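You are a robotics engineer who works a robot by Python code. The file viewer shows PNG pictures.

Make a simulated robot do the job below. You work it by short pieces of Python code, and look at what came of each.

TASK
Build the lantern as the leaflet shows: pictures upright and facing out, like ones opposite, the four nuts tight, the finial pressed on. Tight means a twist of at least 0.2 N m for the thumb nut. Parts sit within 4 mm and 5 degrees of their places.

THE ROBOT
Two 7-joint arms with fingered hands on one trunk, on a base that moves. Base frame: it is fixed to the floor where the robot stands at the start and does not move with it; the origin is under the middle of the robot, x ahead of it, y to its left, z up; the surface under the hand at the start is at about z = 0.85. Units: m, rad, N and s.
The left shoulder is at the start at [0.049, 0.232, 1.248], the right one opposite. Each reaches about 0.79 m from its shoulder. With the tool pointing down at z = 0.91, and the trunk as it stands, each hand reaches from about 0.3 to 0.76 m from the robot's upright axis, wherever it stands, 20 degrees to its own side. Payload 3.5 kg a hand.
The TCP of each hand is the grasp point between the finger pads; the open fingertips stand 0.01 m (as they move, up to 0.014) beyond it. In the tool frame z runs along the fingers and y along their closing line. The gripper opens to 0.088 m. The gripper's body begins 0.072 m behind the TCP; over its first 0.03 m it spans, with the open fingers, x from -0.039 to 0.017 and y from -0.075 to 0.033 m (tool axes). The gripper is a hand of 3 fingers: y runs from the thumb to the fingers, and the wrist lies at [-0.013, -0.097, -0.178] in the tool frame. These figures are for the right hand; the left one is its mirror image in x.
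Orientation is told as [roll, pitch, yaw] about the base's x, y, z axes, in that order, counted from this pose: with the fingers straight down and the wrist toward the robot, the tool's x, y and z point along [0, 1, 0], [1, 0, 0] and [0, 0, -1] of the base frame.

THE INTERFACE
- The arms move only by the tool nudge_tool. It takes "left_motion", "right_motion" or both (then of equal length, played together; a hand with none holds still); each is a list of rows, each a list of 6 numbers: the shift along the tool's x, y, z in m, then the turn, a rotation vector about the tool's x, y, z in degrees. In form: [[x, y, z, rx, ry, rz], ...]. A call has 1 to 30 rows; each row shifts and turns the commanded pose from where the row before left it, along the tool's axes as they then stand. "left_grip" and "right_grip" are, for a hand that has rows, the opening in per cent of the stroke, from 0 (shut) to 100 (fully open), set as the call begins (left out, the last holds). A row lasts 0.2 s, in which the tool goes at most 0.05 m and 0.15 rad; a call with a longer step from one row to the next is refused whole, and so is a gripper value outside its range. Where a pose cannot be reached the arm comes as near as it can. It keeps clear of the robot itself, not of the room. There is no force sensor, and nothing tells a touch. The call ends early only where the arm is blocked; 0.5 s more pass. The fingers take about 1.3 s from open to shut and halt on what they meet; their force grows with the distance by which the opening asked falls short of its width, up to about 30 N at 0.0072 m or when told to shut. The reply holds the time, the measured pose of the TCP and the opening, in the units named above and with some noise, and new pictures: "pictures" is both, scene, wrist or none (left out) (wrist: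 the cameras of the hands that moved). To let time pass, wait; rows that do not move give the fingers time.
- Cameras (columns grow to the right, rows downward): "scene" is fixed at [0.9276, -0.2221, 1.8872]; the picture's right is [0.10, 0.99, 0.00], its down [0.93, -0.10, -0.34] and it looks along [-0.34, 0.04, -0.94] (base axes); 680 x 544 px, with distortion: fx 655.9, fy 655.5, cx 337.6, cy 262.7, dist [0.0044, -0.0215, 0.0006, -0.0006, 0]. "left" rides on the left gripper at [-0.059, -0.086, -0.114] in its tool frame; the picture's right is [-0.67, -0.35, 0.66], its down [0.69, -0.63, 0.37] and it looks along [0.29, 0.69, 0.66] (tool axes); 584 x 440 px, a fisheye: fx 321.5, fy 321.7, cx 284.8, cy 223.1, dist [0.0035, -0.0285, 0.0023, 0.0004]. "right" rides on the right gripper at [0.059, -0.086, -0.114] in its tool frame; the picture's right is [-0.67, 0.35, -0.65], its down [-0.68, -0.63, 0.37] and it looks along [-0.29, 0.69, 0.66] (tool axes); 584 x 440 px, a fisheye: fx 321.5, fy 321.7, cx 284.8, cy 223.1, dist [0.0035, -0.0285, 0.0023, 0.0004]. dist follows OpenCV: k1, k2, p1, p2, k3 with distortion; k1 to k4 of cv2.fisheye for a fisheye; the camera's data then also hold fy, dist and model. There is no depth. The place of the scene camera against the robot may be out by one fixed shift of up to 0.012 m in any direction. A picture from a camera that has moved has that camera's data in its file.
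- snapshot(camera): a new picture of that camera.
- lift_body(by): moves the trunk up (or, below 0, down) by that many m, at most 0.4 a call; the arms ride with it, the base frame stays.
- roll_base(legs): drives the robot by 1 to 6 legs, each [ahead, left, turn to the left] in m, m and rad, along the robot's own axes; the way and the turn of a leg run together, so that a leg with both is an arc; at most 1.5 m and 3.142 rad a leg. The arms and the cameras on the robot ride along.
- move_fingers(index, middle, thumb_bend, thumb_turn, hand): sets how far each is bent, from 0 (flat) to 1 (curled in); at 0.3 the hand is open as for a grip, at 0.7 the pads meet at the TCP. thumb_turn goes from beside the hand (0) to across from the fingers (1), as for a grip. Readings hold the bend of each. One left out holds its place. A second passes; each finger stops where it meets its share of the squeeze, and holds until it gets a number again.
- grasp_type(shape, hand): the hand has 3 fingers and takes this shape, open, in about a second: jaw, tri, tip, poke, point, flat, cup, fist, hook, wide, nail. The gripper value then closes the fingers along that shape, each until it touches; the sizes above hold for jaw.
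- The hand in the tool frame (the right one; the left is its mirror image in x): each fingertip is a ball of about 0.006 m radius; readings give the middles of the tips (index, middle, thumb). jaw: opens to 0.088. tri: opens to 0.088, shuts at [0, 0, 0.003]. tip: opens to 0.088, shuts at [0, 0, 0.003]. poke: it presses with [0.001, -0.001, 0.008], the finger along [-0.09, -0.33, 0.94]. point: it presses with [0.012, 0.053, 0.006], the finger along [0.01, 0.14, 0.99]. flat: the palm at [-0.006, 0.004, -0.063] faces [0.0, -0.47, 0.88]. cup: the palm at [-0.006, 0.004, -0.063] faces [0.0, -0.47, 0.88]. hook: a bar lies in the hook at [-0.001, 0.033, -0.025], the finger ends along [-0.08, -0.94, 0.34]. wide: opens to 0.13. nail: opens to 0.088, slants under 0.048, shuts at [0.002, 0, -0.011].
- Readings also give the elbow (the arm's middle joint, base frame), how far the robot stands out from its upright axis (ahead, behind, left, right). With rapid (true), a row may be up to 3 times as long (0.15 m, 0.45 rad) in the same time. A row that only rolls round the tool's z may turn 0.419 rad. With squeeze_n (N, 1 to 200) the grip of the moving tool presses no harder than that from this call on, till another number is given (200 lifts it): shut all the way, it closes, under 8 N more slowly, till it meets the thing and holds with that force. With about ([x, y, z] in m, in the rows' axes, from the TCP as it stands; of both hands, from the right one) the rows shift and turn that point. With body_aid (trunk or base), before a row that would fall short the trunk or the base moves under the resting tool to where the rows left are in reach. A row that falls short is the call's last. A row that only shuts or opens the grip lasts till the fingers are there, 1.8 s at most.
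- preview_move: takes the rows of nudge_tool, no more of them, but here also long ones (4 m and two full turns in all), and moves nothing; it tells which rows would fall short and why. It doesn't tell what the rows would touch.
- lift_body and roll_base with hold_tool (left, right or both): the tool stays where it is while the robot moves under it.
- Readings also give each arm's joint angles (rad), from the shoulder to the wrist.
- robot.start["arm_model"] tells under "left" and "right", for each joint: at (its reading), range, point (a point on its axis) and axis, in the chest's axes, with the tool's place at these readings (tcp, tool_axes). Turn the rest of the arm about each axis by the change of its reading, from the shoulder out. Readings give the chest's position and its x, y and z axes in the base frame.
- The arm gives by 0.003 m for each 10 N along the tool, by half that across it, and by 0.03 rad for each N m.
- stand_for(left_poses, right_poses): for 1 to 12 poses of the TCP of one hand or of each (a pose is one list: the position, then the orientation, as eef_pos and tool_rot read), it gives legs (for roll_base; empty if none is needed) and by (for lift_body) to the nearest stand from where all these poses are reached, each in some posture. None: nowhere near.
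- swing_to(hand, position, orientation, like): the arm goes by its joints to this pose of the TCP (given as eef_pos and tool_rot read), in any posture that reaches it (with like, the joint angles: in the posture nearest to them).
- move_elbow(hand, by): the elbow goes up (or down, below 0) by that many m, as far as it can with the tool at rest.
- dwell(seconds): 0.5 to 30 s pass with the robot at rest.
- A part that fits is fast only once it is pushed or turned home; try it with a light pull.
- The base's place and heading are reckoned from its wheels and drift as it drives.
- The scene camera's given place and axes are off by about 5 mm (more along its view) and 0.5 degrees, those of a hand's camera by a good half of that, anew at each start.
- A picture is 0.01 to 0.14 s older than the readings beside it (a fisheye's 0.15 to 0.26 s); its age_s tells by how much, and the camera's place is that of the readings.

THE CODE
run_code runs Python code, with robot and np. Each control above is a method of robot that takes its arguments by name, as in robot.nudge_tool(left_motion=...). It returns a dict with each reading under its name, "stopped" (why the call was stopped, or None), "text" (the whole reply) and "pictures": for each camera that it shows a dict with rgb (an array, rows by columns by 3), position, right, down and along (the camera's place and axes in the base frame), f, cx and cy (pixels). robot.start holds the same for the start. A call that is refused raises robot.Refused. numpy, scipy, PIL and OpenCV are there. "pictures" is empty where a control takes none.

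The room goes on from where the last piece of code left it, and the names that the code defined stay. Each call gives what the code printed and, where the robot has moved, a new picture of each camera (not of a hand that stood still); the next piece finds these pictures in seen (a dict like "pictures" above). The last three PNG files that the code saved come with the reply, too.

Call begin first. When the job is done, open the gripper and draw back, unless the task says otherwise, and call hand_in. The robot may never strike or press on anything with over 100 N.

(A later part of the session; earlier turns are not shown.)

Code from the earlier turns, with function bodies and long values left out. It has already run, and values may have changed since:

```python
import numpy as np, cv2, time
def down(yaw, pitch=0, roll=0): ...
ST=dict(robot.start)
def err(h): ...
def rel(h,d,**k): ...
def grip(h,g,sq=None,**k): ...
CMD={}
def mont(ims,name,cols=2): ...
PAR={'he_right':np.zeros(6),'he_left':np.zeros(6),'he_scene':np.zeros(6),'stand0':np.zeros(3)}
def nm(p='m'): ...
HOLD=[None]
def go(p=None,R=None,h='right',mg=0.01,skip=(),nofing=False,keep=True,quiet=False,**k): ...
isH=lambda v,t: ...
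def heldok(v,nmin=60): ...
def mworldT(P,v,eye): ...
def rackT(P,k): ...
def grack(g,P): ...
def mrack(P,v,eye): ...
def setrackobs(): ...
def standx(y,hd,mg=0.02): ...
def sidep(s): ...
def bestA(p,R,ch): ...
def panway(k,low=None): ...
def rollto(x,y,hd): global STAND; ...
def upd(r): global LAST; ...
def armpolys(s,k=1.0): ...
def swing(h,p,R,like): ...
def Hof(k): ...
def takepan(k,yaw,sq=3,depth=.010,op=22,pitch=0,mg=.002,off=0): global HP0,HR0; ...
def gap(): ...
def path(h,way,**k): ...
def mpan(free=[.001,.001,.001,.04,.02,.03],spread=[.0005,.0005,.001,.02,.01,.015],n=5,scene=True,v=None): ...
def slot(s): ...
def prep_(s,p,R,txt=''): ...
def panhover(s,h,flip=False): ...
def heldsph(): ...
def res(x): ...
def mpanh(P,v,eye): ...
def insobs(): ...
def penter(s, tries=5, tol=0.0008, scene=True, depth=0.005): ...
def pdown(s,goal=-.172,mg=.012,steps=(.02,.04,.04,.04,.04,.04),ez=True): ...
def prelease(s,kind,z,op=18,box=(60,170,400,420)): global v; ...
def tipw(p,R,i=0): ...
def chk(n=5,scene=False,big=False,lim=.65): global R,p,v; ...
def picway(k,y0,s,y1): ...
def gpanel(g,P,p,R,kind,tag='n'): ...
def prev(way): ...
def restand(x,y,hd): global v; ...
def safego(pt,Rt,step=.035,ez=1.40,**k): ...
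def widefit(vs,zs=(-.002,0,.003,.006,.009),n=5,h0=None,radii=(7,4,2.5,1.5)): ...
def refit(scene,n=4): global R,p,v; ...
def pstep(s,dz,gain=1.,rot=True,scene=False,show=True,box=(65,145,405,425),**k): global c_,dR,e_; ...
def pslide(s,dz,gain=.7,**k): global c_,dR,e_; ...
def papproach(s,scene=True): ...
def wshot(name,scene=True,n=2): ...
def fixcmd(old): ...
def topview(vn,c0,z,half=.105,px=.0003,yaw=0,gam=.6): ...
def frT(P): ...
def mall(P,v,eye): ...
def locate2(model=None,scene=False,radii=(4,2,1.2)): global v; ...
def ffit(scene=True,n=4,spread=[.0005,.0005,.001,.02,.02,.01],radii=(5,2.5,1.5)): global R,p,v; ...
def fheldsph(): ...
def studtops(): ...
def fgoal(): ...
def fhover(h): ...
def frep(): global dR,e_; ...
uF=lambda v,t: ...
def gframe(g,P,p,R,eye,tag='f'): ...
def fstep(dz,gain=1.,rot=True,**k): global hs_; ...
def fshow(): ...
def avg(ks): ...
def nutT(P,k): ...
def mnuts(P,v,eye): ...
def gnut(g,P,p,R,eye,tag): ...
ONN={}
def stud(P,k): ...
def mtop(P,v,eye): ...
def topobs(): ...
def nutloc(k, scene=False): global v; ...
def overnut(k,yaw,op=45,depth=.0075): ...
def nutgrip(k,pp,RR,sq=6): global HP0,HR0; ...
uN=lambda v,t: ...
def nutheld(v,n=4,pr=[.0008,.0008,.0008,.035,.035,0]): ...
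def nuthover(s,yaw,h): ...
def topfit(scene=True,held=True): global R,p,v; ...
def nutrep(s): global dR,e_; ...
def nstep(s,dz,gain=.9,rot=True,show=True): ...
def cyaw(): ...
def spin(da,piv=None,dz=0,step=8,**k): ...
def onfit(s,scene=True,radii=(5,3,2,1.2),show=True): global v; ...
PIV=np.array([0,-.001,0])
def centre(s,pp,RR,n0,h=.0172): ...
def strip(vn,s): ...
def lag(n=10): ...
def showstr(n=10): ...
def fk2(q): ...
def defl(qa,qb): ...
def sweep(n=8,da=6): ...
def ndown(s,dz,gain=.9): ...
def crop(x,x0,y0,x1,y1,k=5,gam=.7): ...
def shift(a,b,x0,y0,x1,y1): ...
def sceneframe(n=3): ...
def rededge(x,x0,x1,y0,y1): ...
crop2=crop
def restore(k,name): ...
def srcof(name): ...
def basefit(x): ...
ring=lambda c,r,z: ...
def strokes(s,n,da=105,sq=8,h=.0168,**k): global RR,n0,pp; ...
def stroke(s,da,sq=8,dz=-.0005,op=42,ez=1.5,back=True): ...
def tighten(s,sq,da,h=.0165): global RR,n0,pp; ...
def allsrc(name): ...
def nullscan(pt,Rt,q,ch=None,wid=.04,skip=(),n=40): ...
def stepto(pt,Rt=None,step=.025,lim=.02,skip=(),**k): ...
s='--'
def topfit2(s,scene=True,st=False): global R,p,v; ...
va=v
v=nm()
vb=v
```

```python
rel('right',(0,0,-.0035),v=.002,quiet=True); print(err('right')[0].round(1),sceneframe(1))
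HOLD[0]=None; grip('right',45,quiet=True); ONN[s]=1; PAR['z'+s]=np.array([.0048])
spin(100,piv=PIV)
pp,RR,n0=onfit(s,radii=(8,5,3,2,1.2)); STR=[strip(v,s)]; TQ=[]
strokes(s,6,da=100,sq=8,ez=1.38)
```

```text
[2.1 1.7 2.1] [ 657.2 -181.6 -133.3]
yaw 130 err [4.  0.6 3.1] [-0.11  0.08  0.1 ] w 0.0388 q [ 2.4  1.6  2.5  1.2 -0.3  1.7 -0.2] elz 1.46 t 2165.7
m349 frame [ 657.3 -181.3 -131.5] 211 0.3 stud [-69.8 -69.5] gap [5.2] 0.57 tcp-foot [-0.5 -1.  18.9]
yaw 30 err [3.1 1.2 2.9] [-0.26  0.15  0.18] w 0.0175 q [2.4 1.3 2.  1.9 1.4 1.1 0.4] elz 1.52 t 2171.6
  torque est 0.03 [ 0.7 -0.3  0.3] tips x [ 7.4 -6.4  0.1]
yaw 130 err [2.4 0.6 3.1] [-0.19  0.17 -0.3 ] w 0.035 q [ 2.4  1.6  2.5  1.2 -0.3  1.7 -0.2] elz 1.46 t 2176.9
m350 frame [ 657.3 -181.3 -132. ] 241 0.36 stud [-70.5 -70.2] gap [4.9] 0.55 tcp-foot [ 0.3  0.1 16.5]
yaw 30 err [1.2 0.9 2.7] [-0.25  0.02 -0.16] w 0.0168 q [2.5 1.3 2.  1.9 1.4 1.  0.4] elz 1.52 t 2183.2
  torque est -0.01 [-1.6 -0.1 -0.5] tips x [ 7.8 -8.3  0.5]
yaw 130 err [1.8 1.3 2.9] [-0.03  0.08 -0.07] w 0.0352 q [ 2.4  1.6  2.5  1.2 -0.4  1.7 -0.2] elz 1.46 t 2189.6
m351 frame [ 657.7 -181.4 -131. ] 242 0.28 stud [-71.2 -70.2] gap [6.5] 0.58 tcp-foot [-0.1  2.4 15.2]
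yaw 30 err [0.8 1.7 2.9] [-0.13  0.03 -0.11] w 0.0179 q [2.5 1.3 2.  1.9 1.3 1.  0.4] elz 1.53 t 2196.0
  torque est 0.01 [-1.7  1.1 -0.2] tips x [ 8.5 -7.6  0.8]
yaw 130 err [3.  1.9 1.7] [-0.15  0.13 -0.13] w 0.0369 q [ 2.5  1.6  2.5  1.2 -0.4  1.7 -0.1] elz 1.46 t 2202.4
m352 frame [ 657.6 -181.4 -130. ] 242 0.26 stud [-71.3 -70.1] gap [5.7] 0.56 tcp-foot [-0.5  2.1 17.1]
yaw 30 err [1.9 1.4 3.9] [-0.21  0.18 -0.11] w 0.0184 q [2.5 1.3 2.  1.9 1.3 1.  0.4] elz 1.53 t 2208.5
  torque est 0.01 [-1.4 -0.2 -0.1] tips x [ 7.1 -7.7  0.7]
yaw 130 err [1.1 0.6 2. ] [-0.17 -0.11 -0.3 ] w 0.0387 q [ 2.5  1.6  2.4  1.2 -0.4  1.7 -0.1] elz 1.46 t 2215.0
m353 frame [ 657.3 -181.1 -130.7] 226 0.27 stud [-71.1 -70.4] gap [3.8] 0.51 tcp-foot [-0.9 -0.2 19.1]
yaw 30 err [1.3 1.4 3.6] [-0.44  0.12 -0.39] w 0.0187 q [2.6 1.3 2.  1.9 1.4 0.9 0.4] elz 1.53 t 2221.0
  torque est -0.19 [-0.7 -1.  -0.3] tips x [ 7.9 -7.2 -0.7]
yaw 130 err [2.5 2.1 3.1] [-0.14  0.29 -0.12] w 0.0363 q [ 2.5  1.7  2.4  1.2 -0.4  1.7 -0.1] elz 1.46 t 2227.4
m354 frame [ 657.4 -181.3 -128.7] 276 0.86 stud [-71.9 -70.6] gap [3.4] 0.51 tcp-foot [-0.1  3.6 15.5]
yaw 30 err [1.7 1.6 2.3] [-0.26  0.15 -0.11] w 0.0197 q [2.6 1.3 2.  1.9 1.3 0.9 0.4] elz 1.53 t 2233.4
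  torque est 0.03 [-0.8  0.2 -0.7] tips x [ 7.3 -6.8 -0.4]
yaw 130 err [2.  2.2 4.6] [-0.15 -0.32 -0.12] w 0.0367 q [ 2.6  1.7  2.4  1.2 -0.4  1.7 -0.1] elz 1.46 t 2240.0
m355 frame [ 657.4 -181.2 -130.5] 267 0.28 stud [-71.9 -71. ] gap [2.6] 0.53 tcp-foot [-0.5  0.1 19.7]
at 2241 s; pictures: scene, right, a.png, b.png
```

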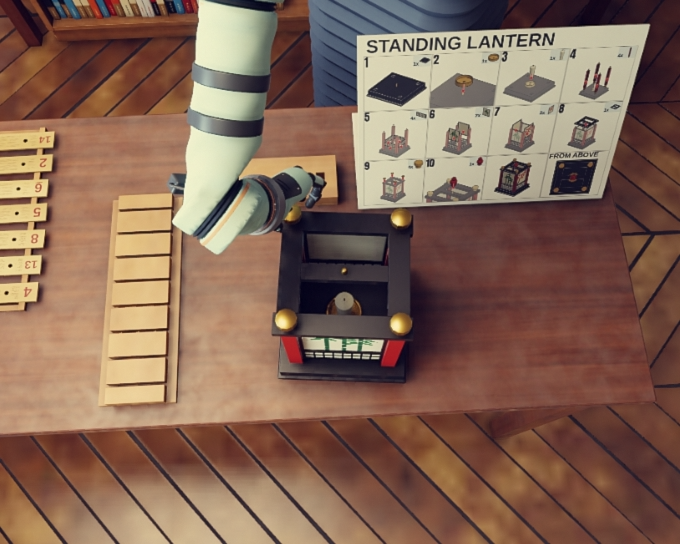

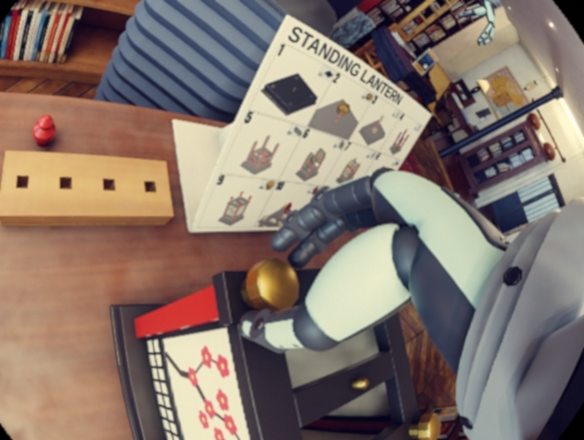

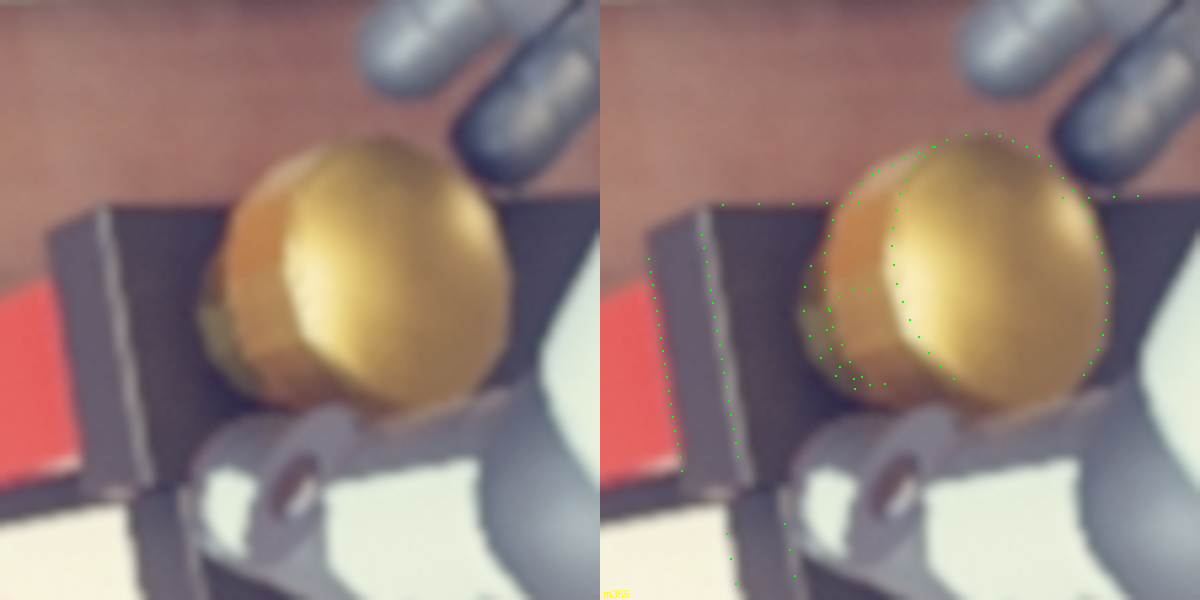

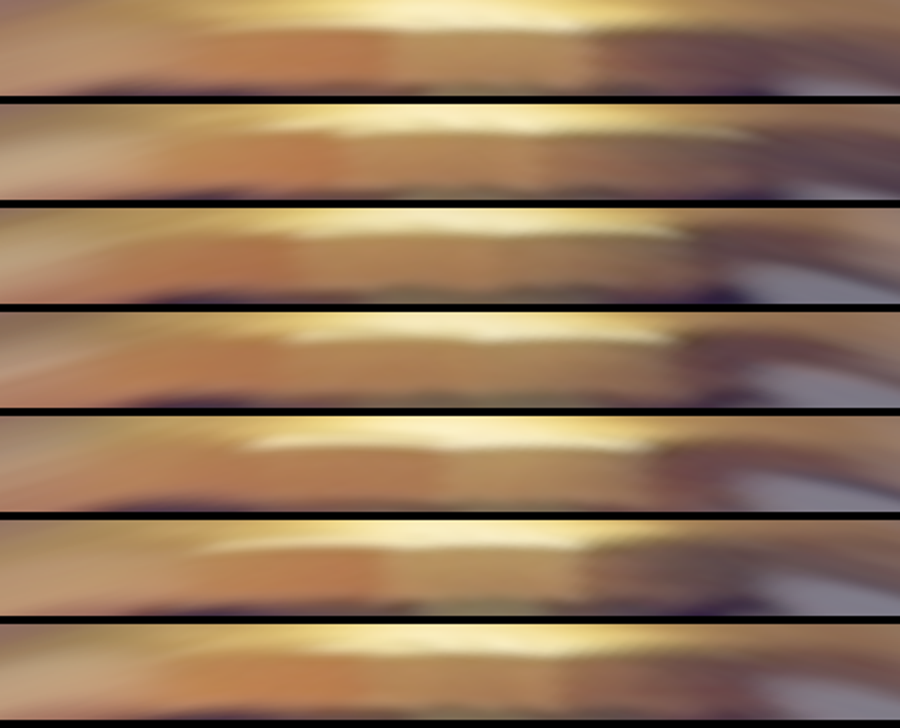

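```python
upd(robot.move_elbow(hand='right',by=-.02)); pp,RR,n0=onfit(s,radii=(8,5,3,2,1.2))
for i in range(6):
    strokes(s,1,da=100,sq=8,ez=1.36,h=.0162)
    if TQ[-1]>.13: break
showstr(7)
```

```text
m356 frame [ 657.4 -181.2 -130.4] 281 0.31 stud [-72.  -71.3] gap [3.2] 0.57 tcp-foot [-0.  -0.  19.1]
yaw 30 err [0.7 2.3 3.7] [-0.21 -0.28 -0.28] w 0.0188 q [1.7 1.  2.1 2.  1.4 1.8 0.3] elz 1.41 t 2247.7
  torque est -0.11 [1.3 0.4 1.1] tips x [ 7.6 -6.7 -1.2]
yaw 130 err [1.7 1.8 2.1] [ 0.06 -0.22 -0.12] w 0.0371 q [ 1.9  1.3  2.4  1.3  0.1  1.9 -0.6] elz 1.44 t 2253.3
m357 frame [ 657.3 -181.  -131.6] 280 0.3 stud [-72.4 -71.9] gap [3.] 0.53 tcp-foot [-0.7  1.5 16.3]
yaw 30 err [2.8 2.  3.8] [-0.33 -0.42 -0.11] w 0.0194 q [1.8 1.  2.1 2.  1.4 1.8 0.3] elz 1.42 t 2258.7
  torque est 0.02 [ 0.4 -0.6 -0.5] tips x [ 7.8 -8.   0.2]
yaw 130 err [2.3 1.2 3.3] [-0.13 -0.16  0.16] w 0.0367 q [ 1.9  1.3  2.4  1.3  0.1  1.9 -0.6] elz 1.44 t 2264.0
m358 frame [ 657.4 -181.3 -130.9] 289 0.3 stud [-71.9 -71.7] gap [4.2] 0.62 tcp-foot [-1.2  1.5 15.7]
yaw 30 err [2.5 2.3 4. ] [-0.26  0.15  0.01] w 0.0197 q [1.8 1.  2.1 2.  1.4 1.8 0.3] elz 1.42 t 2269.2
  torque est -0.1 [-1.6 -0.6  1.1] tips x [ 8.5 -7.5  0.4]
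yaw 130 err [3.6 1.7 2.7] [ 0.    0.03 -0.01] w 0.0368 q [ 1.9  1.4  2.4  1.2  0.1  1.9 -0.6] elz 1.44 t 2275.3
m359 frame [ 657.3 -181.1 -130.6] 244 0.32 stud [-72.4 -72.3] gap [2.8] 0.58 tcp-foot [ 1.1  1.4 17.2]
yaw 30 err [2.7 1.8 2.7] [-0.25  0.02  0.07] w 0.021 q [1.7 1.  2.1 2.  1.4 1.8 0.3] elz 1.42 t 2281.7
  torque est 0.06 [ 1.  -0.1  0.9] tips x [ 6.9 -7.1  0. ]
yaw 130 err [3.1 1.  1.7] [ 0.09  0.11 -0.07] w 0.0361 q [ 1.9  1.4  2.4  1.3  0.1  1.9 -0.6] elz 1.44 t 2287.8
m360 frame [ 657.4 -181.3 -131. ] 279 0.28 stud [-72.1 -72.1] gap [3.3] 0.56 tcp-foot [-1.1  1.2 14.9]
yaw 30 err [3.8 0.5 2.1] [-0.25  0.02  0.01] w 0.0187 q [1.8 1.  2.1 1.9 1.4 1.7 0.3] elz 1.43 t 2293.7
  torque est 0.04 [ 0.4  0.5 -0.3] tips x [ 7.4 -8.1  0.8]
yaw 130 err [2.3 0.9 2.6] [ 0.    0.03 -0.01] w 0.0362 q [ 1.9  1.4  2.4  1.3  0.1  1.9 -0.6] elz 1.44 t 2299.0
m361 frame [ 657.4 -181.4 -130.9] 282 0.28 stud [-71.6 -72. ] gap [3.3] 0.56 tcp-foot [-0.9  0.5 16.4]
yaw 30 err [2.8 1.6 1.8] [-0.15  0.08  0.07] w 0.0183 q [1.8 1.  2.1 1.9 1.4 1.7 0.3] elz 1.42 t 2304.5
  torque est 0.01 [ 0.2 -1.2 -0.1] tips x [ 7.3 -7.8 -0.4]
yaw 130 err [4.  2.6 0.5] [ 0.07 -0.14  0.16] w 0.0367 q [ 1.9  1.4  2.4  1.3  0.1  1.9 -0.6] elz 1.44 t 2309.8
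m362 frame [ 657.3 -181.1 -131.1] 285 0.28 stud [-71.8 -72.3] gap [2.7] 0.57 tcp-foot [-0.7  1.3 16.6]
at 2310 s; pictures: scene, right, a.png, b.png
```

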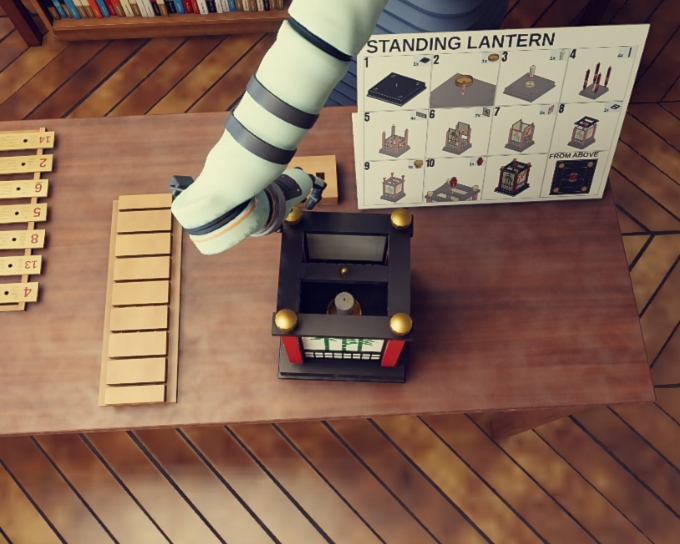

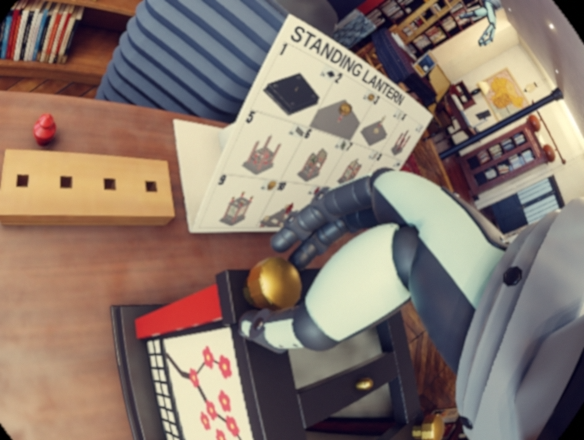

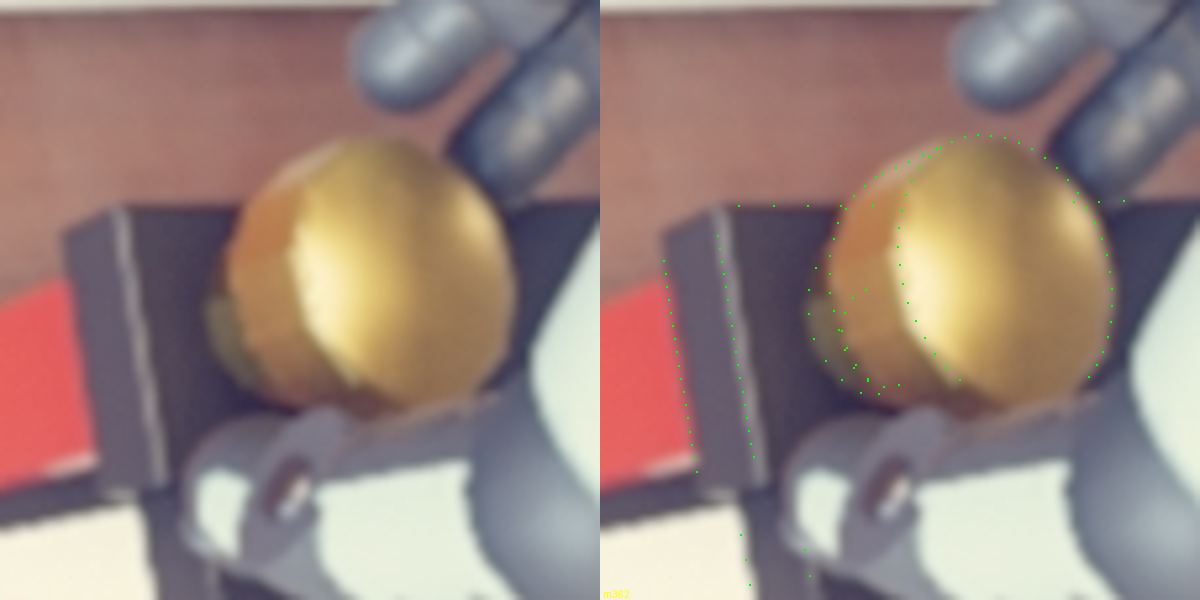

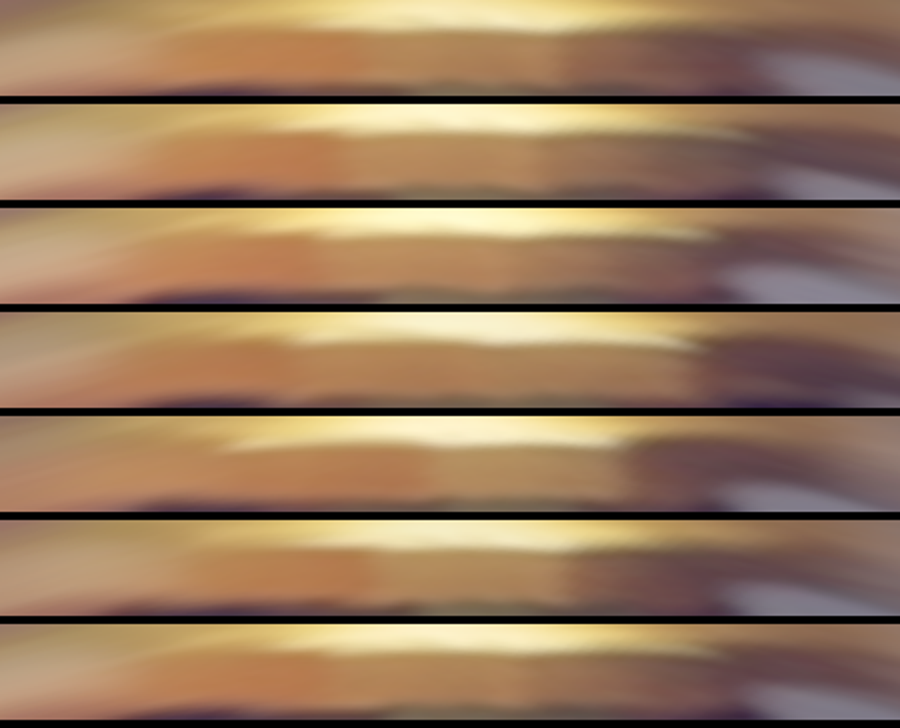

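```python
PAR['st--'][:2]=[-.0706,-.0702]; PAR['z--'][0]=.001
pp,RR,n0=onfit(s,radii=(8,5,3,2,1.2))
for i in range(7):
    PAR['st--'][:2]=[-.0706,-.0702]
    tighten(s,14,50)
    if TQ[-1]>.2: break
```

```text
m363 frame [ 657.3 -181.1 -131.4] 291 0.27 stud [-71.5 -70.8] gap [0.7] 0.44 tcp-foot [-1.  -0.  18.4]
yaw 80 err [3.2 2.  2.4] [-0.31  0.08 -0.2 ] w 0.0181 q [ 1.9  1.3  2.2  1.6  0.7  1.8 -0.2] elz 1.45 t 2315.0
  deflection [0. 0. 0.] [-0.  0.  0.] TORQUE 0.0 tips x [ 8.  -8.1 -0.4] frame [ 657.2 -181.4 -134.1] [ 657.3 -181.5 -131.9]
yaw 130 err [3.3 2.6 2.5] [0.01 0.11 0.05] w 0.036 q [ 1.9  1.4  2.4  1.3  0.1  1.9 -0.6] elz 1.44 t 2320.1
m364 frame [ 657.4 -181.2 -131.9] 282 0.31 stud [-71.8 -71. ] gap [1.4] 0.55 tcp-foot [-1.   0.5 16.6]
yaw 80 err [3.  2.9 2.5] [-0.18 -0.18  0.03] w 0.0195 q [ 1.9  1.3  2.2  1.6  0.7  1.8 -0.2] elz 1.45 t 2324.5
  deflection [-0.1  0.1 -0.2] [ 1.3 -0.  -0.5] TORQUE -0.02 tips x [ 7.8 -6.9 -0.9] frame [ 657.3 -181.7 -131.5] [ 657.4 -181.7 -132.2]
yaw 130 err [4.  2.3 3.1] [-0.12  0.    0.1 ] w 0.0364 q [ 1.9  1.4  2.5  1.3  0.1  1.9 -0.6] elz 1.44 t 2329.8
m365 frame [ 657.4 -181.5 -130.2] 280 0.28 stud [-71.  -70.5] gap [2.1] 0.52 tcp-foot [-1.6  0.8 16.3]
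yaw 80 err [2.5 3.  2.3] [-0.05 -0.09 -0.14] w 0.0193 q [ 1.9  1.3  2.2  1.6  0.7  1.8 -0.2] elz 1.45 t 2334.2
  deflection [ 0.2  0.7 -0.2] [ 1.8 -0.1  0.8] TORQUE 0.03 tips x [ 8.3 -7.4  0. ] frame [ 657.4 -181.7 -132. ] [ 657.2 -181.2 -132. ]
yaw 130 err [3.4 2.5 2.9] [0.   0.03 0.05] w 0.0374 q [ 1.9  1.4  2.5  1.2  0.1  1.9 -0.6] elz 1.44 t 2339.5
m366 frame [ 657.2 -181.1 -132.1] 249 0.34 stud [-69.6 -70.1] gap [0.7] 0.53 tcp-foot [-1.7 -0.1 17.6]
yaw 80 err [3.5 2.6 2.7] [-0.45 -0.07 -0.03] w 0.0175 q [ 1.9  1.3  2.2  1.5  0.7  1.8 -0.2] elz 1.45 t 2344.2
  deflection [0.1 0.1 0.2] [ 0.7 -0.3  2.5] TORQUE 0.08 tips x [ 7.  -6.8 -0.8] frame [ 657.1 -181.6 -133.6] [ 657.1 -181.4 -134.7]
yaw 130 err [2.3 3.3 2.3] [-0.13 -0.08  0.22] w 0.0366 q [ 1.9  1.4  2.5  1.2  0.1  1.9 -0.6] elz 1.44 t 2349.4
m367 frame [ 657.1 -181.2 -133.5] 245 0.3 stud [-70.2 -70.4] gap [1.] 0.57 tcp-foot [-0.9  0.4 16.3]
yaw 80 err [1.1 4.  1.7] [-0.28 -0.1  -0.03] w 0.0164 q [ 1.9  1.3  2.2  1.6  0.7  1.8 -0.2] elz 1.45 t 2354.0
  deflection [-0.3 -0.4 -0.3] [-1.7  0.7  3.3] TORQUE 0.11 tips x [ 8.  -7.5 -3.1] frame [ 657.1 -181.2 -136.5] [ 657.2 -181.4 -133.9]
yaw 130 err [2.3 4.7 3.2] [-0.07  0.12 -0.18] w 0.036 q [ 1.9  1.4  2.5  1.2  0.1  1.9 -0.6] elz 1.44 t 2359.1
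m368 frame [ 657.2 -181.2 -132.7] 256 0.29 stud [-70.3 -70.4] gap [1.5] 0.53 tcp-foot [-0.7  2.  16.7]
yaw 80 err [2.6 3.2 3.4] [-0.09  0.04  0.26] w 0.0162 q [ 1.9  1.3  2.2  1.5  0.7  1.8 -0.2] elz 1.45 t 2364.0
  deflection [0.2 0.1 0. ] [-0.8 -0.4  5.2] TORQUE 0.17 tips x [ 7.  -8.5 -1.4] frame [ 657.2 -181.5 -134.8] [ 657.1 -181.5 -134.7]
yaw 130 err [2.6 2.7 3.7] [-0.27  0.18  0.16] w 0.037 q [ 1.9  1.4  2.5  1.2  0.   1.9 -0.6] elz 1.44 t 2369.1
m369 frame [ 657.2 -181.3 -133.1] 256 0.33 stud [-70.3 -70.2] gap [1.3] 0.56 tcp-foot [-0.9  0.7 16.9]
yaw 80 err [2.5 3.  4. ] [-0.32  0.02  0.26] w 0.0173 q [ 1.9  1.3  2.2  1.5  0.7  1.8 -0.2] elz 1.45 t 2373.7
  deflection [-0.7  0.4 -0.3] [0.5 1.9 7.8] TORQUE 0.26 tips x [ 7.1 -7.4 -4.4] frame [ 657.2 -181.5 -134.2] [ 657.1 -181.5 -134.5]
yaw 130 err [2.9 3.1 4. ] [-0.11  0.16 -0.07] w 0.037 q [ 1.9  1.4  2.5  1.2  0.   1.9 -0.5] elz 1.45 t 2378.8
m370 frame [ 657.2 -181.3 -133.5] 243 0.32 stud [-70.3 -70.2] gap [1.2] 0.6 tcp-foot [-1.2  0.6 16.6]
at 2379 s; pictures: scene, a.png, b.png
```

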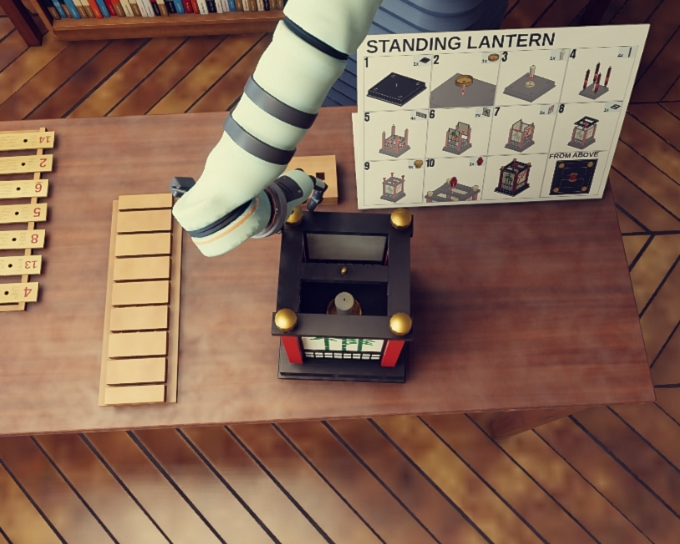

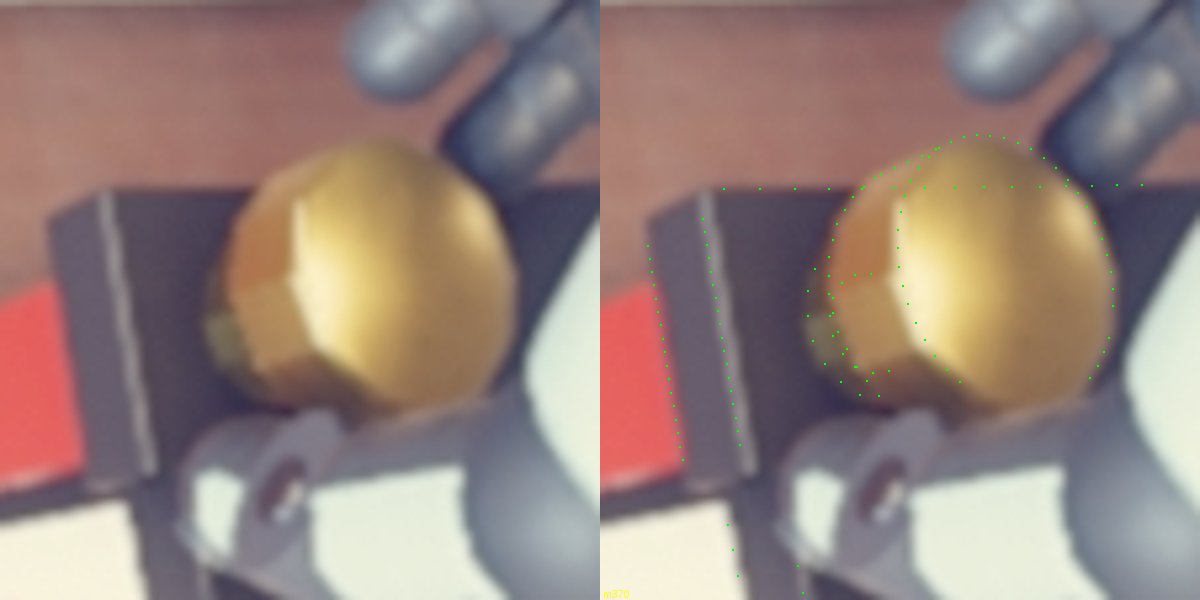

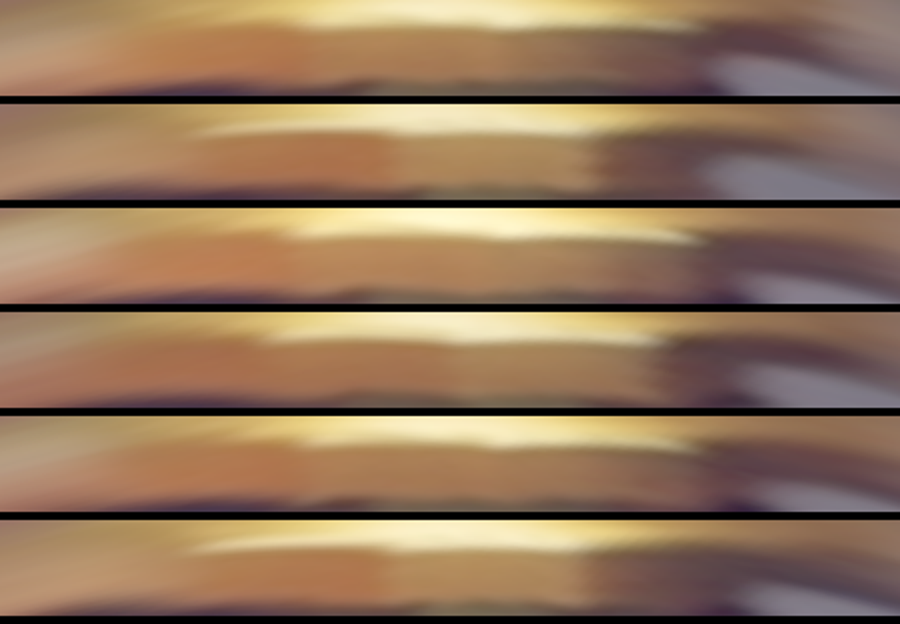

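```python
for i in range(2):
    PAR['st--'][:2]=[-.0704,-.0702]
    tighten(s,22,45)
```

```text
yaw 85 err [1.7 2.1 3.7] [-0.25  0.1   0.36] w 0.0148 q [ 2.   1.3  2.2  1.5  0.6  1.8 -0.2] elz 1.45 t 2382.9
  deflection [ 0.2  0.6 -0.1] [1.8 1.6 7.9] TORQUE 0.26 tips x [ 8.  -7.7 -6.3] frame [ 658.3 -181.5 -134. ] [ 657.1 -181.5 -133.6]
yaw 130 err [1.9 3.4 2.8] [-0.07  0.12 -0.3 ] w 0.0375 q [ 2.   1.4  2.5  1.2  0.   1.9 -0.5] elz 1.45 t 2388.0
m371 frame [ 657.1 -181.3 -132.6] 274 0.31 stud [-70.4 -70.3] gap [1.4] 0.54 tcp-foot [-1.1  1.1 16.6]
yaw 85 err [0.9 3.6 3. ] [-0.36  0.17  0.58] w 0.0155 q [ 2.   1.3  2.2  1.5  0.6  1.8 -0.2] elz 1.45 t 2391.9
  deflection [-0.1  0.2 -0.5] [3.2 2.1 4.9] TORQUE 0.16 tips x [ 8.7 -5.6 -6.5] frame [ 657.8 -181.6 -134.6] [ 657.1 -181.5 -133.6]
yaw 130 err [1.3 2.9 2.6] [-0.19  0.09  0.16] w 0.0372 q [ 2.   1.4  2.5  1.2  0.   1.9 -0.5] elz 1.45 t 2397.1
m372 frame [ 657.2 -181.3 -133. ] 257 0.34 stud [-70.3 -70.2] gap [1.2] 0.61 tcp-foot [-1.1  1.  16.1]
at 2398 s; pictures: scene, a.png, b.png
```

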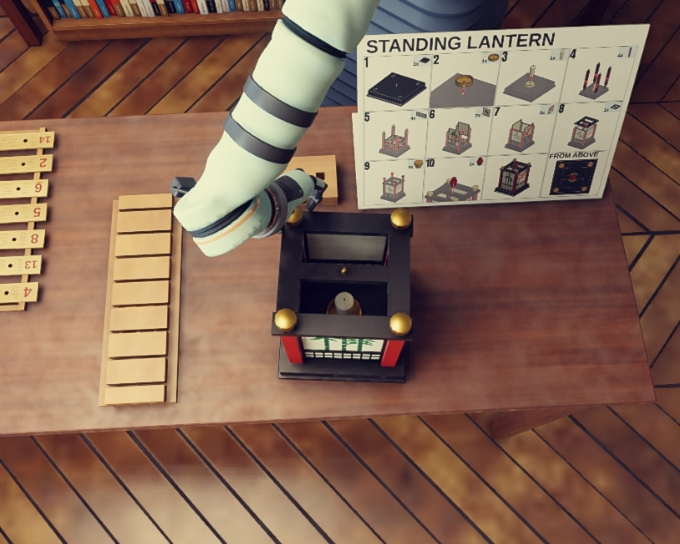

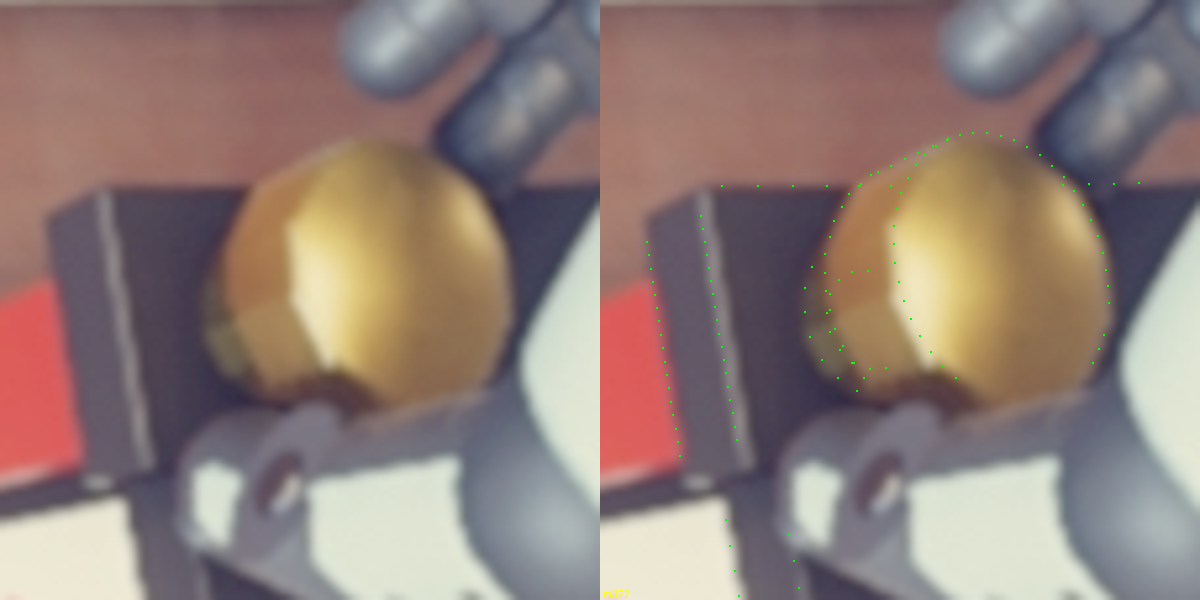

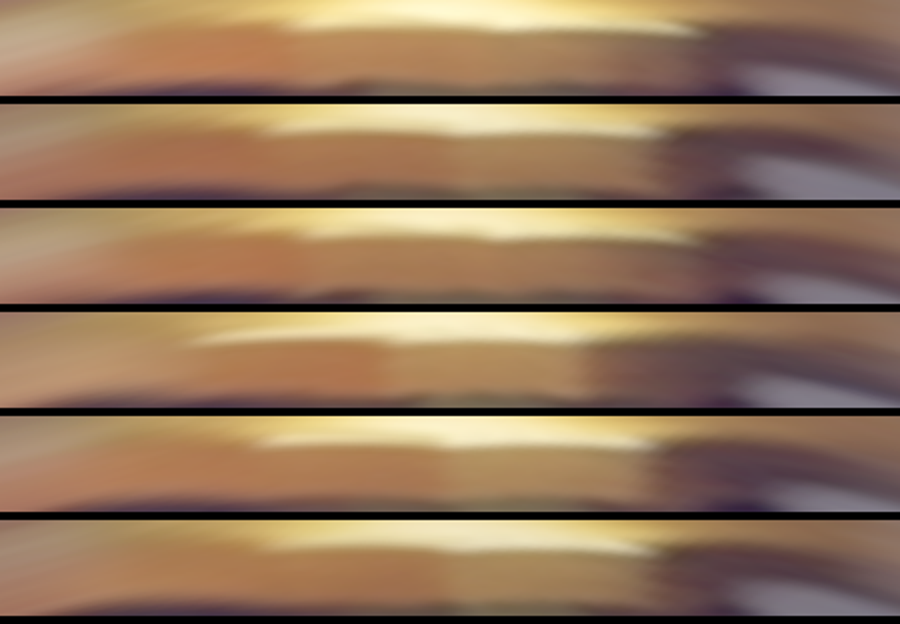

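```python
def tonut(s_,yaw,ez=1.38):
    global s,pp,RR,n0,STR
    rel('right',(0,0,.04),v=.008,quiet=True); s=s_; topobs()
    p_,R_=frT(PAR); n0=p_+R_@np.r_[PAR['st'+s][:2],PAR['fd'][4]]
    safego(n0+[0,0,.055],down(yaw),step=.05,ez=ez,grip=45)
    pp,RR=locate2(mtop,radii=(8,5,3,1.5)); d=pp-CMD['right'][0]
    go(n0+[0,0,.030]-d,v=.006,skip=('nutS'+s,'P'+s),mg=.003,quiet=True)
    pp,RR=locate2(mtop,radii=(8,5,3,1.5)); d=n0+[0,0,.0170]-RR@PIV-pp; print((d*1000).round(1)); assert np.abs(d[:2]).max()<.004
    rel('right',(d[0],d[1],0),v=.003,quiet=True); rel('right',(0,0,d[2]),v=.003,quiet=True)
    pp,RR,n0=onfit(s,radii=(8,5,3,2,1.2)); STR=[strip(v,s)]
rel('right',(0,0,.001),v=.003,quiet=True); CMD['right']=(CMD['right'][0]+np.array([.0015,.003,.003]),CMD['right'][1])
tonut('-+',150)
tighten(s,14,40)
```

```text
r at [ 0.595  -0.1006  1.1433] [  0.3   0.2 149.5] err [-0.9  0.8  0.3] w 0.039 q [ 2.   1.   2.5  1.4  0.1  2.  -0.7] elz 1.47 (0.089, 'palm', 'nutS-+')
m373 seen-cmd [-2.5  2.4 -2. ] [-0.3  0.1 -0.2] fit 271 0.48
m374 seen-cmd [-1.3  1.7 -0.7] [-0.2   0.14  0.25] fit 325 0.49
[ -2.1   1.2 -14.3]
m375 frame [ 657.1 -181.5 -135.9] 246 0.26 stud [-71.6  71. ] gap [-0.1] 0.56 tcp-foot [ 0.1 -2.1 17.6]
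yaw 110 err [ 2.8  1.  -1.8] [-0.1   0.27  0.22] w 0.0174 q [ 1.7  0.8  2.2  1.5  0.6  2.3 -0.6] elz 1.38 t 2411.8
  deflection [0.7 0.2 0.4] [ 1.1 -1.1  3.6] TORQUE 0.12 tips x [ 6.8 -7.8 -4.6] frame [ 656.4 -181.7 -133. ] [ 656.9 -181.6 -133.3]
yaw 150 err [ 1.   1.1 -2.1] [-0.05  0.03  0.16] w 0.0375 q [ 1.7  0.8  2.3  1.3  0.3  2.2 -1. ] elz 1.4 t 2416.7
m376 frame [ 657.1 -181.6 -135.2] 234 0.21 stud [-71.5  71.1] gap [0.1] 0.61 tcp-foot [-0.2  0.8 15.7]
at 2417 s; pictures: scene, right, a.png, b.png
```

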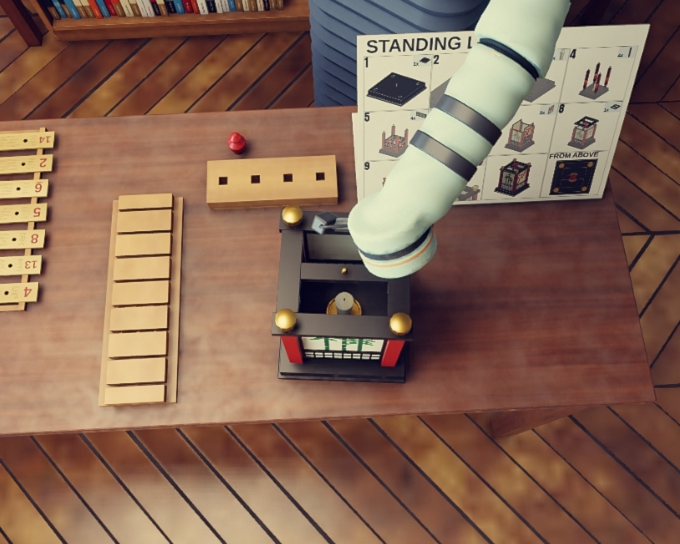

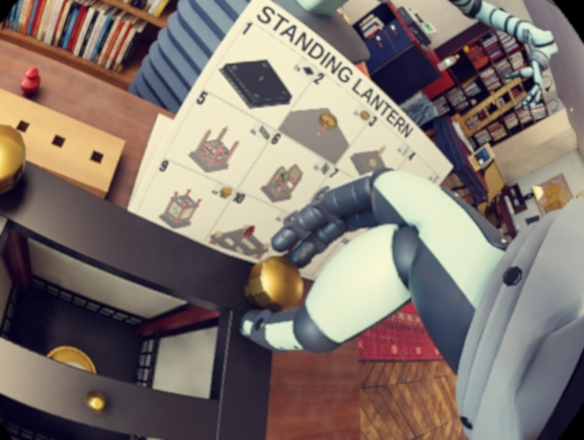

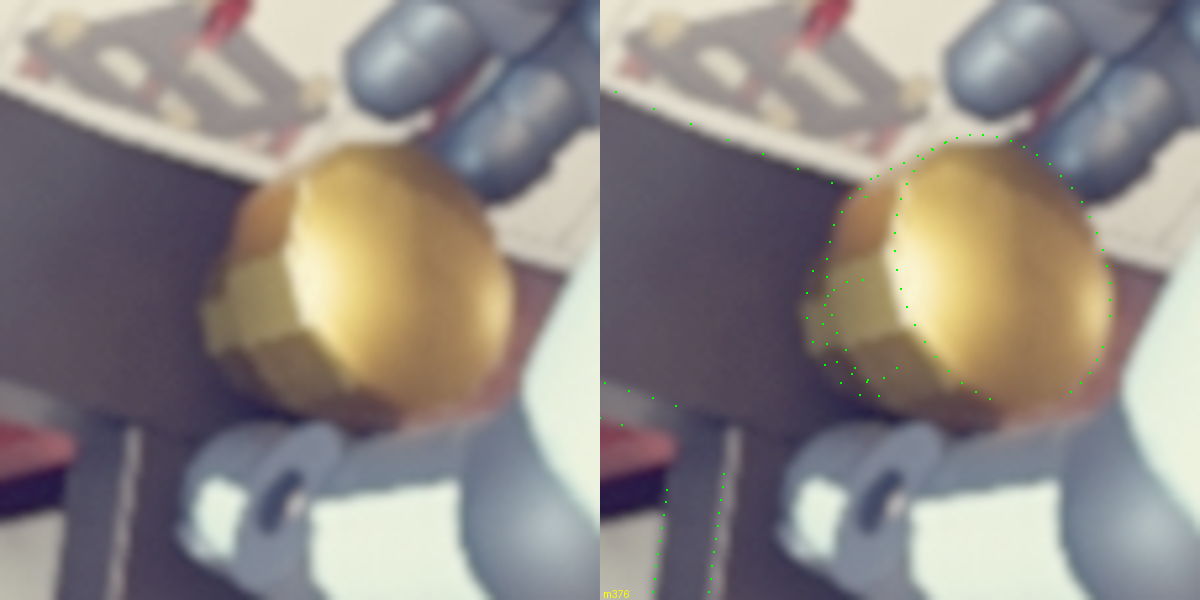

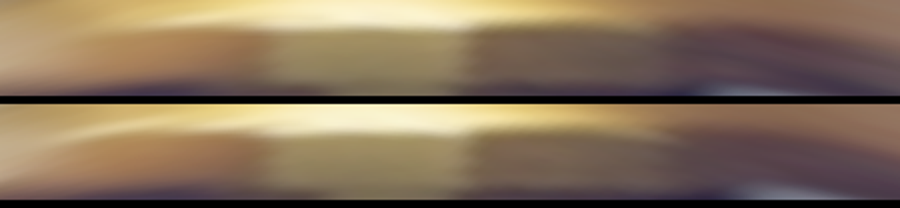

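```python
tighten(s,22,45); Sa=STR
tonut('++',85,ez=1.34); tighten(s,22,45)
STR=Sa+STR; showstr(6)
```

```text
yaw 105 err [-0.9  0.7 -0.5] [-0.13  0.02  0.7 ] w 0.0128 q [ 1.6  0.8  2.2  1.6  0.7  2.3 -0.6] elz 1.38 t 2421.9
  deflection [-0.5  0.4 -0.4] [ 2.3  1.6 13.5] TORQUE 0.45 tips x [ 8.1 -4.9 -8.4] frame [ 657.9 -181.7 -137.3] [ 657.  -181.6 -135.3]
yaw 150 err [ 1.8  0.3 -0.6] [-0.25  0.14  0.1 ] w 0.0383 q [ 1.7  0.8  2.3  1.3  0.3  2.2 -0.9] elz 1.4 t 2427.0
m377 frame [ 657.1 -181.5 -136. ] 237 0.24 stud [-71.3  71.2] gap [-0.3] 0.61 tcp-foot [-1.5  0.3 17. ]
r at [ 0.7364 -0.1204  1.1437] [ 0.   0.2 85.1] err [0.9 0.4 0.4] w 0.0398 q [1.3 1.  2.  0.9 1.2 2.5 0.1] elz 1.32 (0.088, 'palm', 'nutS++')
m378 seen-cmd [ 0.  -1.1  0.6] [-0.29 -0.07 -0.11] fit 428 0.29
m379 seen-cmd [ 1.  -0.6  1.1] [-0.28 -0.15 -0.05] fit 457 0.35
[ -0.9   0.5 -13.5]
m380 frame [ 656.5 -181.4 -135.6] 343 0.27 stud [69.3 70.6] gap [1.] 0.43 tcp-foot [ 0.3  0.  14.9]
yaw 40 err [ 1.5  2.2 -1.2] [0.12 0.03 0.44] w 0.0155 q [1.4 0.7 2.  1.4 1.6 1.8 0.8] elz 1.32 t 2444.5
  deflection [ 0.   0.1 -0.3] [ 3.2 -0.9  9.5] TORQUE 0.32 tips x [ 8.3 -6.2 -5.8] frame [ 657.5 -181.8 -140.9] [ 657.4 -181.7 -140.4]
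yaw 85 err [ 1.8 -0.4 -1.4] [-0.42 -0.13 -0.45] w 0.0378 q [1.4 1.  2.2 0.9 1.1 2.2 0.2] elz 1.33 t 2450.1
m381 frame [ 657.2 -181.2 -134.6] 331 0.31 stud [69.1 70.7] gap [0.8] 0.36 tcp-foot [-1.1  2.3 16.5]
at 2451 s; pictures: scene, right, a.png, b.png
```

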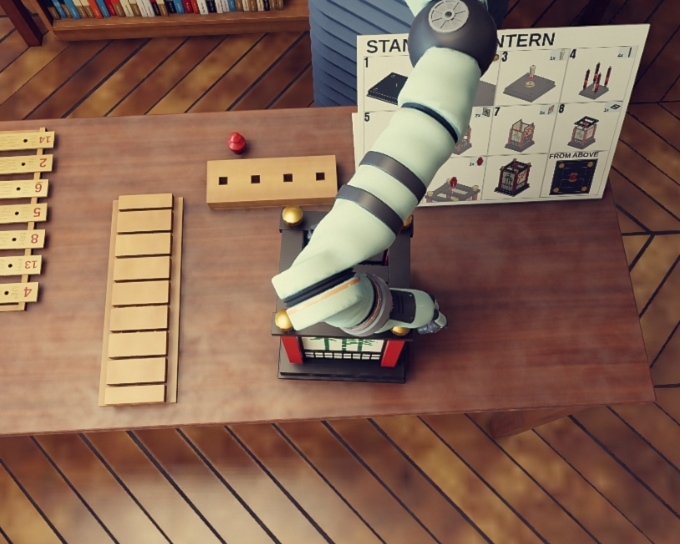

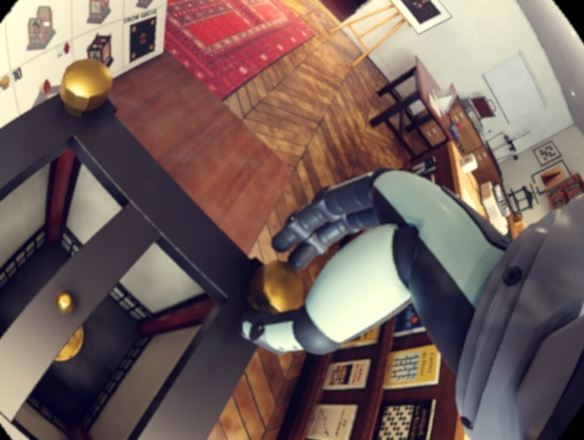

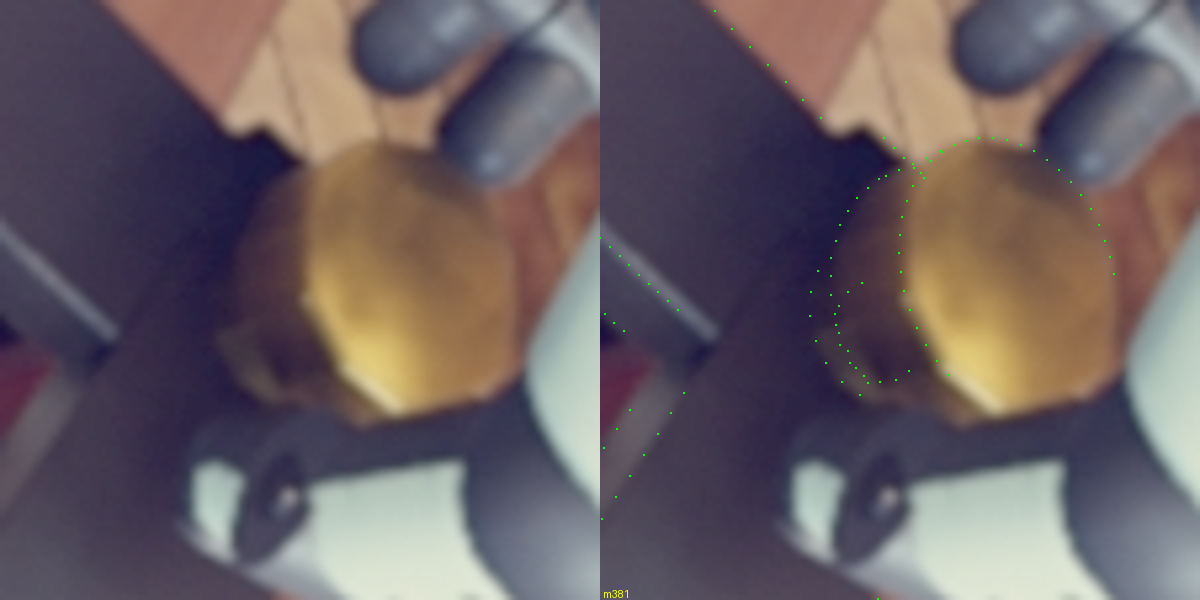

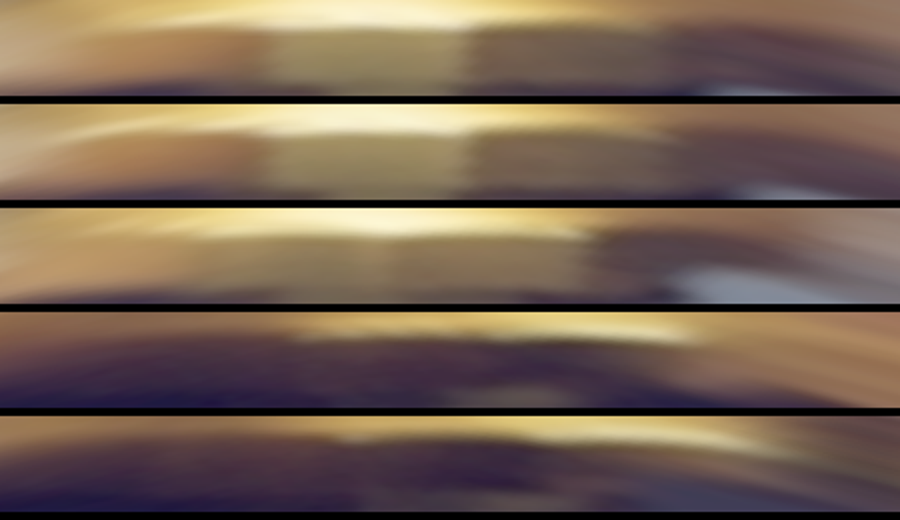

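```python
tonut('+-',60,ez=1.36); tighten(s,22,45,h=.016); spin(-10,piv=PIV); pp,RR,n0=onfit(s,radii=(8,5,3,2,1.2)); STR.append(strip(v,s)); tighten(s,22,45,h=.016)
```

```text
r at [ 0.7182 -0.2602  1.1427] [-0.2 -0.1 59.6] err [ 1.3 -1.2 -0.4] w 0.0396 q [1.5 1.3 2.3 0.9 1.  1.9 0.5] elz 1.39 (0.09, 'palm', 'nutS+-')
m382 seen-cmd [-0.5 -0.3  2.5] [-0.25 -0.45 -0.28] fit 648 0.34
m383 seen-cmd [-0.4 -0.5  1.2] [-0.18 -0.3  -0.27] fit 689 0.5
[  0.4   1.  -11.8]
m384 frame [ 657.2 -181.4 -135.2] 433 0.29 stud [ 69.7 -69.3] gap [1.2] 0.43 tcp-foot [ 0.6  1.1 15.9]
yaw 15 err [ 1.8  0.3 -0.4] [-0.29 -0.02  0.28] w 0.0154 q [1.4 0.9 2.1 1.4 1.7 1.7 1.1] elz 1.33 t 2464.2
  deflection [ 0.4 -0.4  0. ] [0.2 0.2 8.4] TORQUE 0.28 tips x [ 7.9 -6.1 -5.1] frame [ 657.  -181.3 -135.1] [ 657.2 -181.4 -134.3]
yaw 60 err [ 1.7  0.6 -0.6] [-0.43 -0.28  0.09] w 0.0379 q [1.2 1.2 2.3 0.9 1.3 2.1 0.4] elz 1.33 t 2469.4
m385 frame [ 657.2 -181.3 -134.9] 446 0.3 stud [ 69.7 -69.3] gap [1.2] 0.48 tcp-foot [ 1.2  0.5 15.5]
yaw 50 err [ 1.3  0.8 -0.5] [-0.11 -0.13  0.  ] w 0.0379 q [1.3 1.2 2.2 1.1 1.4 2.  0.5] elz 1.33 t 2470.8
m386 frame [ 657.2 -181.3 -134.8] 433 0.27 stud [ 69.6 -69.3] gap [0.9] 0.4 tcp-foot [ 0.9 -0.  15.5]
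yaw 5 err [ 1.5 -0.4 -0.8] [-0.26 -0.31  0.26] w 0.0145 q [1.4 0.9 2.1 1.5 1.8 1.6 1.2] elz 1.32 t 2474.8
  deflection [0.7 0.1 0.4] [ 1.8 -2.8 10.6] TORQUE 0.35 tips x [ 8.3 -7.9 -7.5] frame [ 657.3 -181.  -134.7] [ 657.2 -181.2 -133.6]
yaw 50 err [ 1.   0.  -0.2] [-0.32 -0.03 -0.34] w 0.0372 q [1.3 1.1 2.2 1.1 1.4 2.  0.5] elz 1.33 t 2480.0
m387 frame [ 657.2 -181.3 -134.4] 429 0.27 stud [ 69.7 -69.3] gap [1.] 0.5 tcp-foot [ 1.1  1.2 16.3]
at 2480 s; pictures: scene, right, a.png, b.png
```

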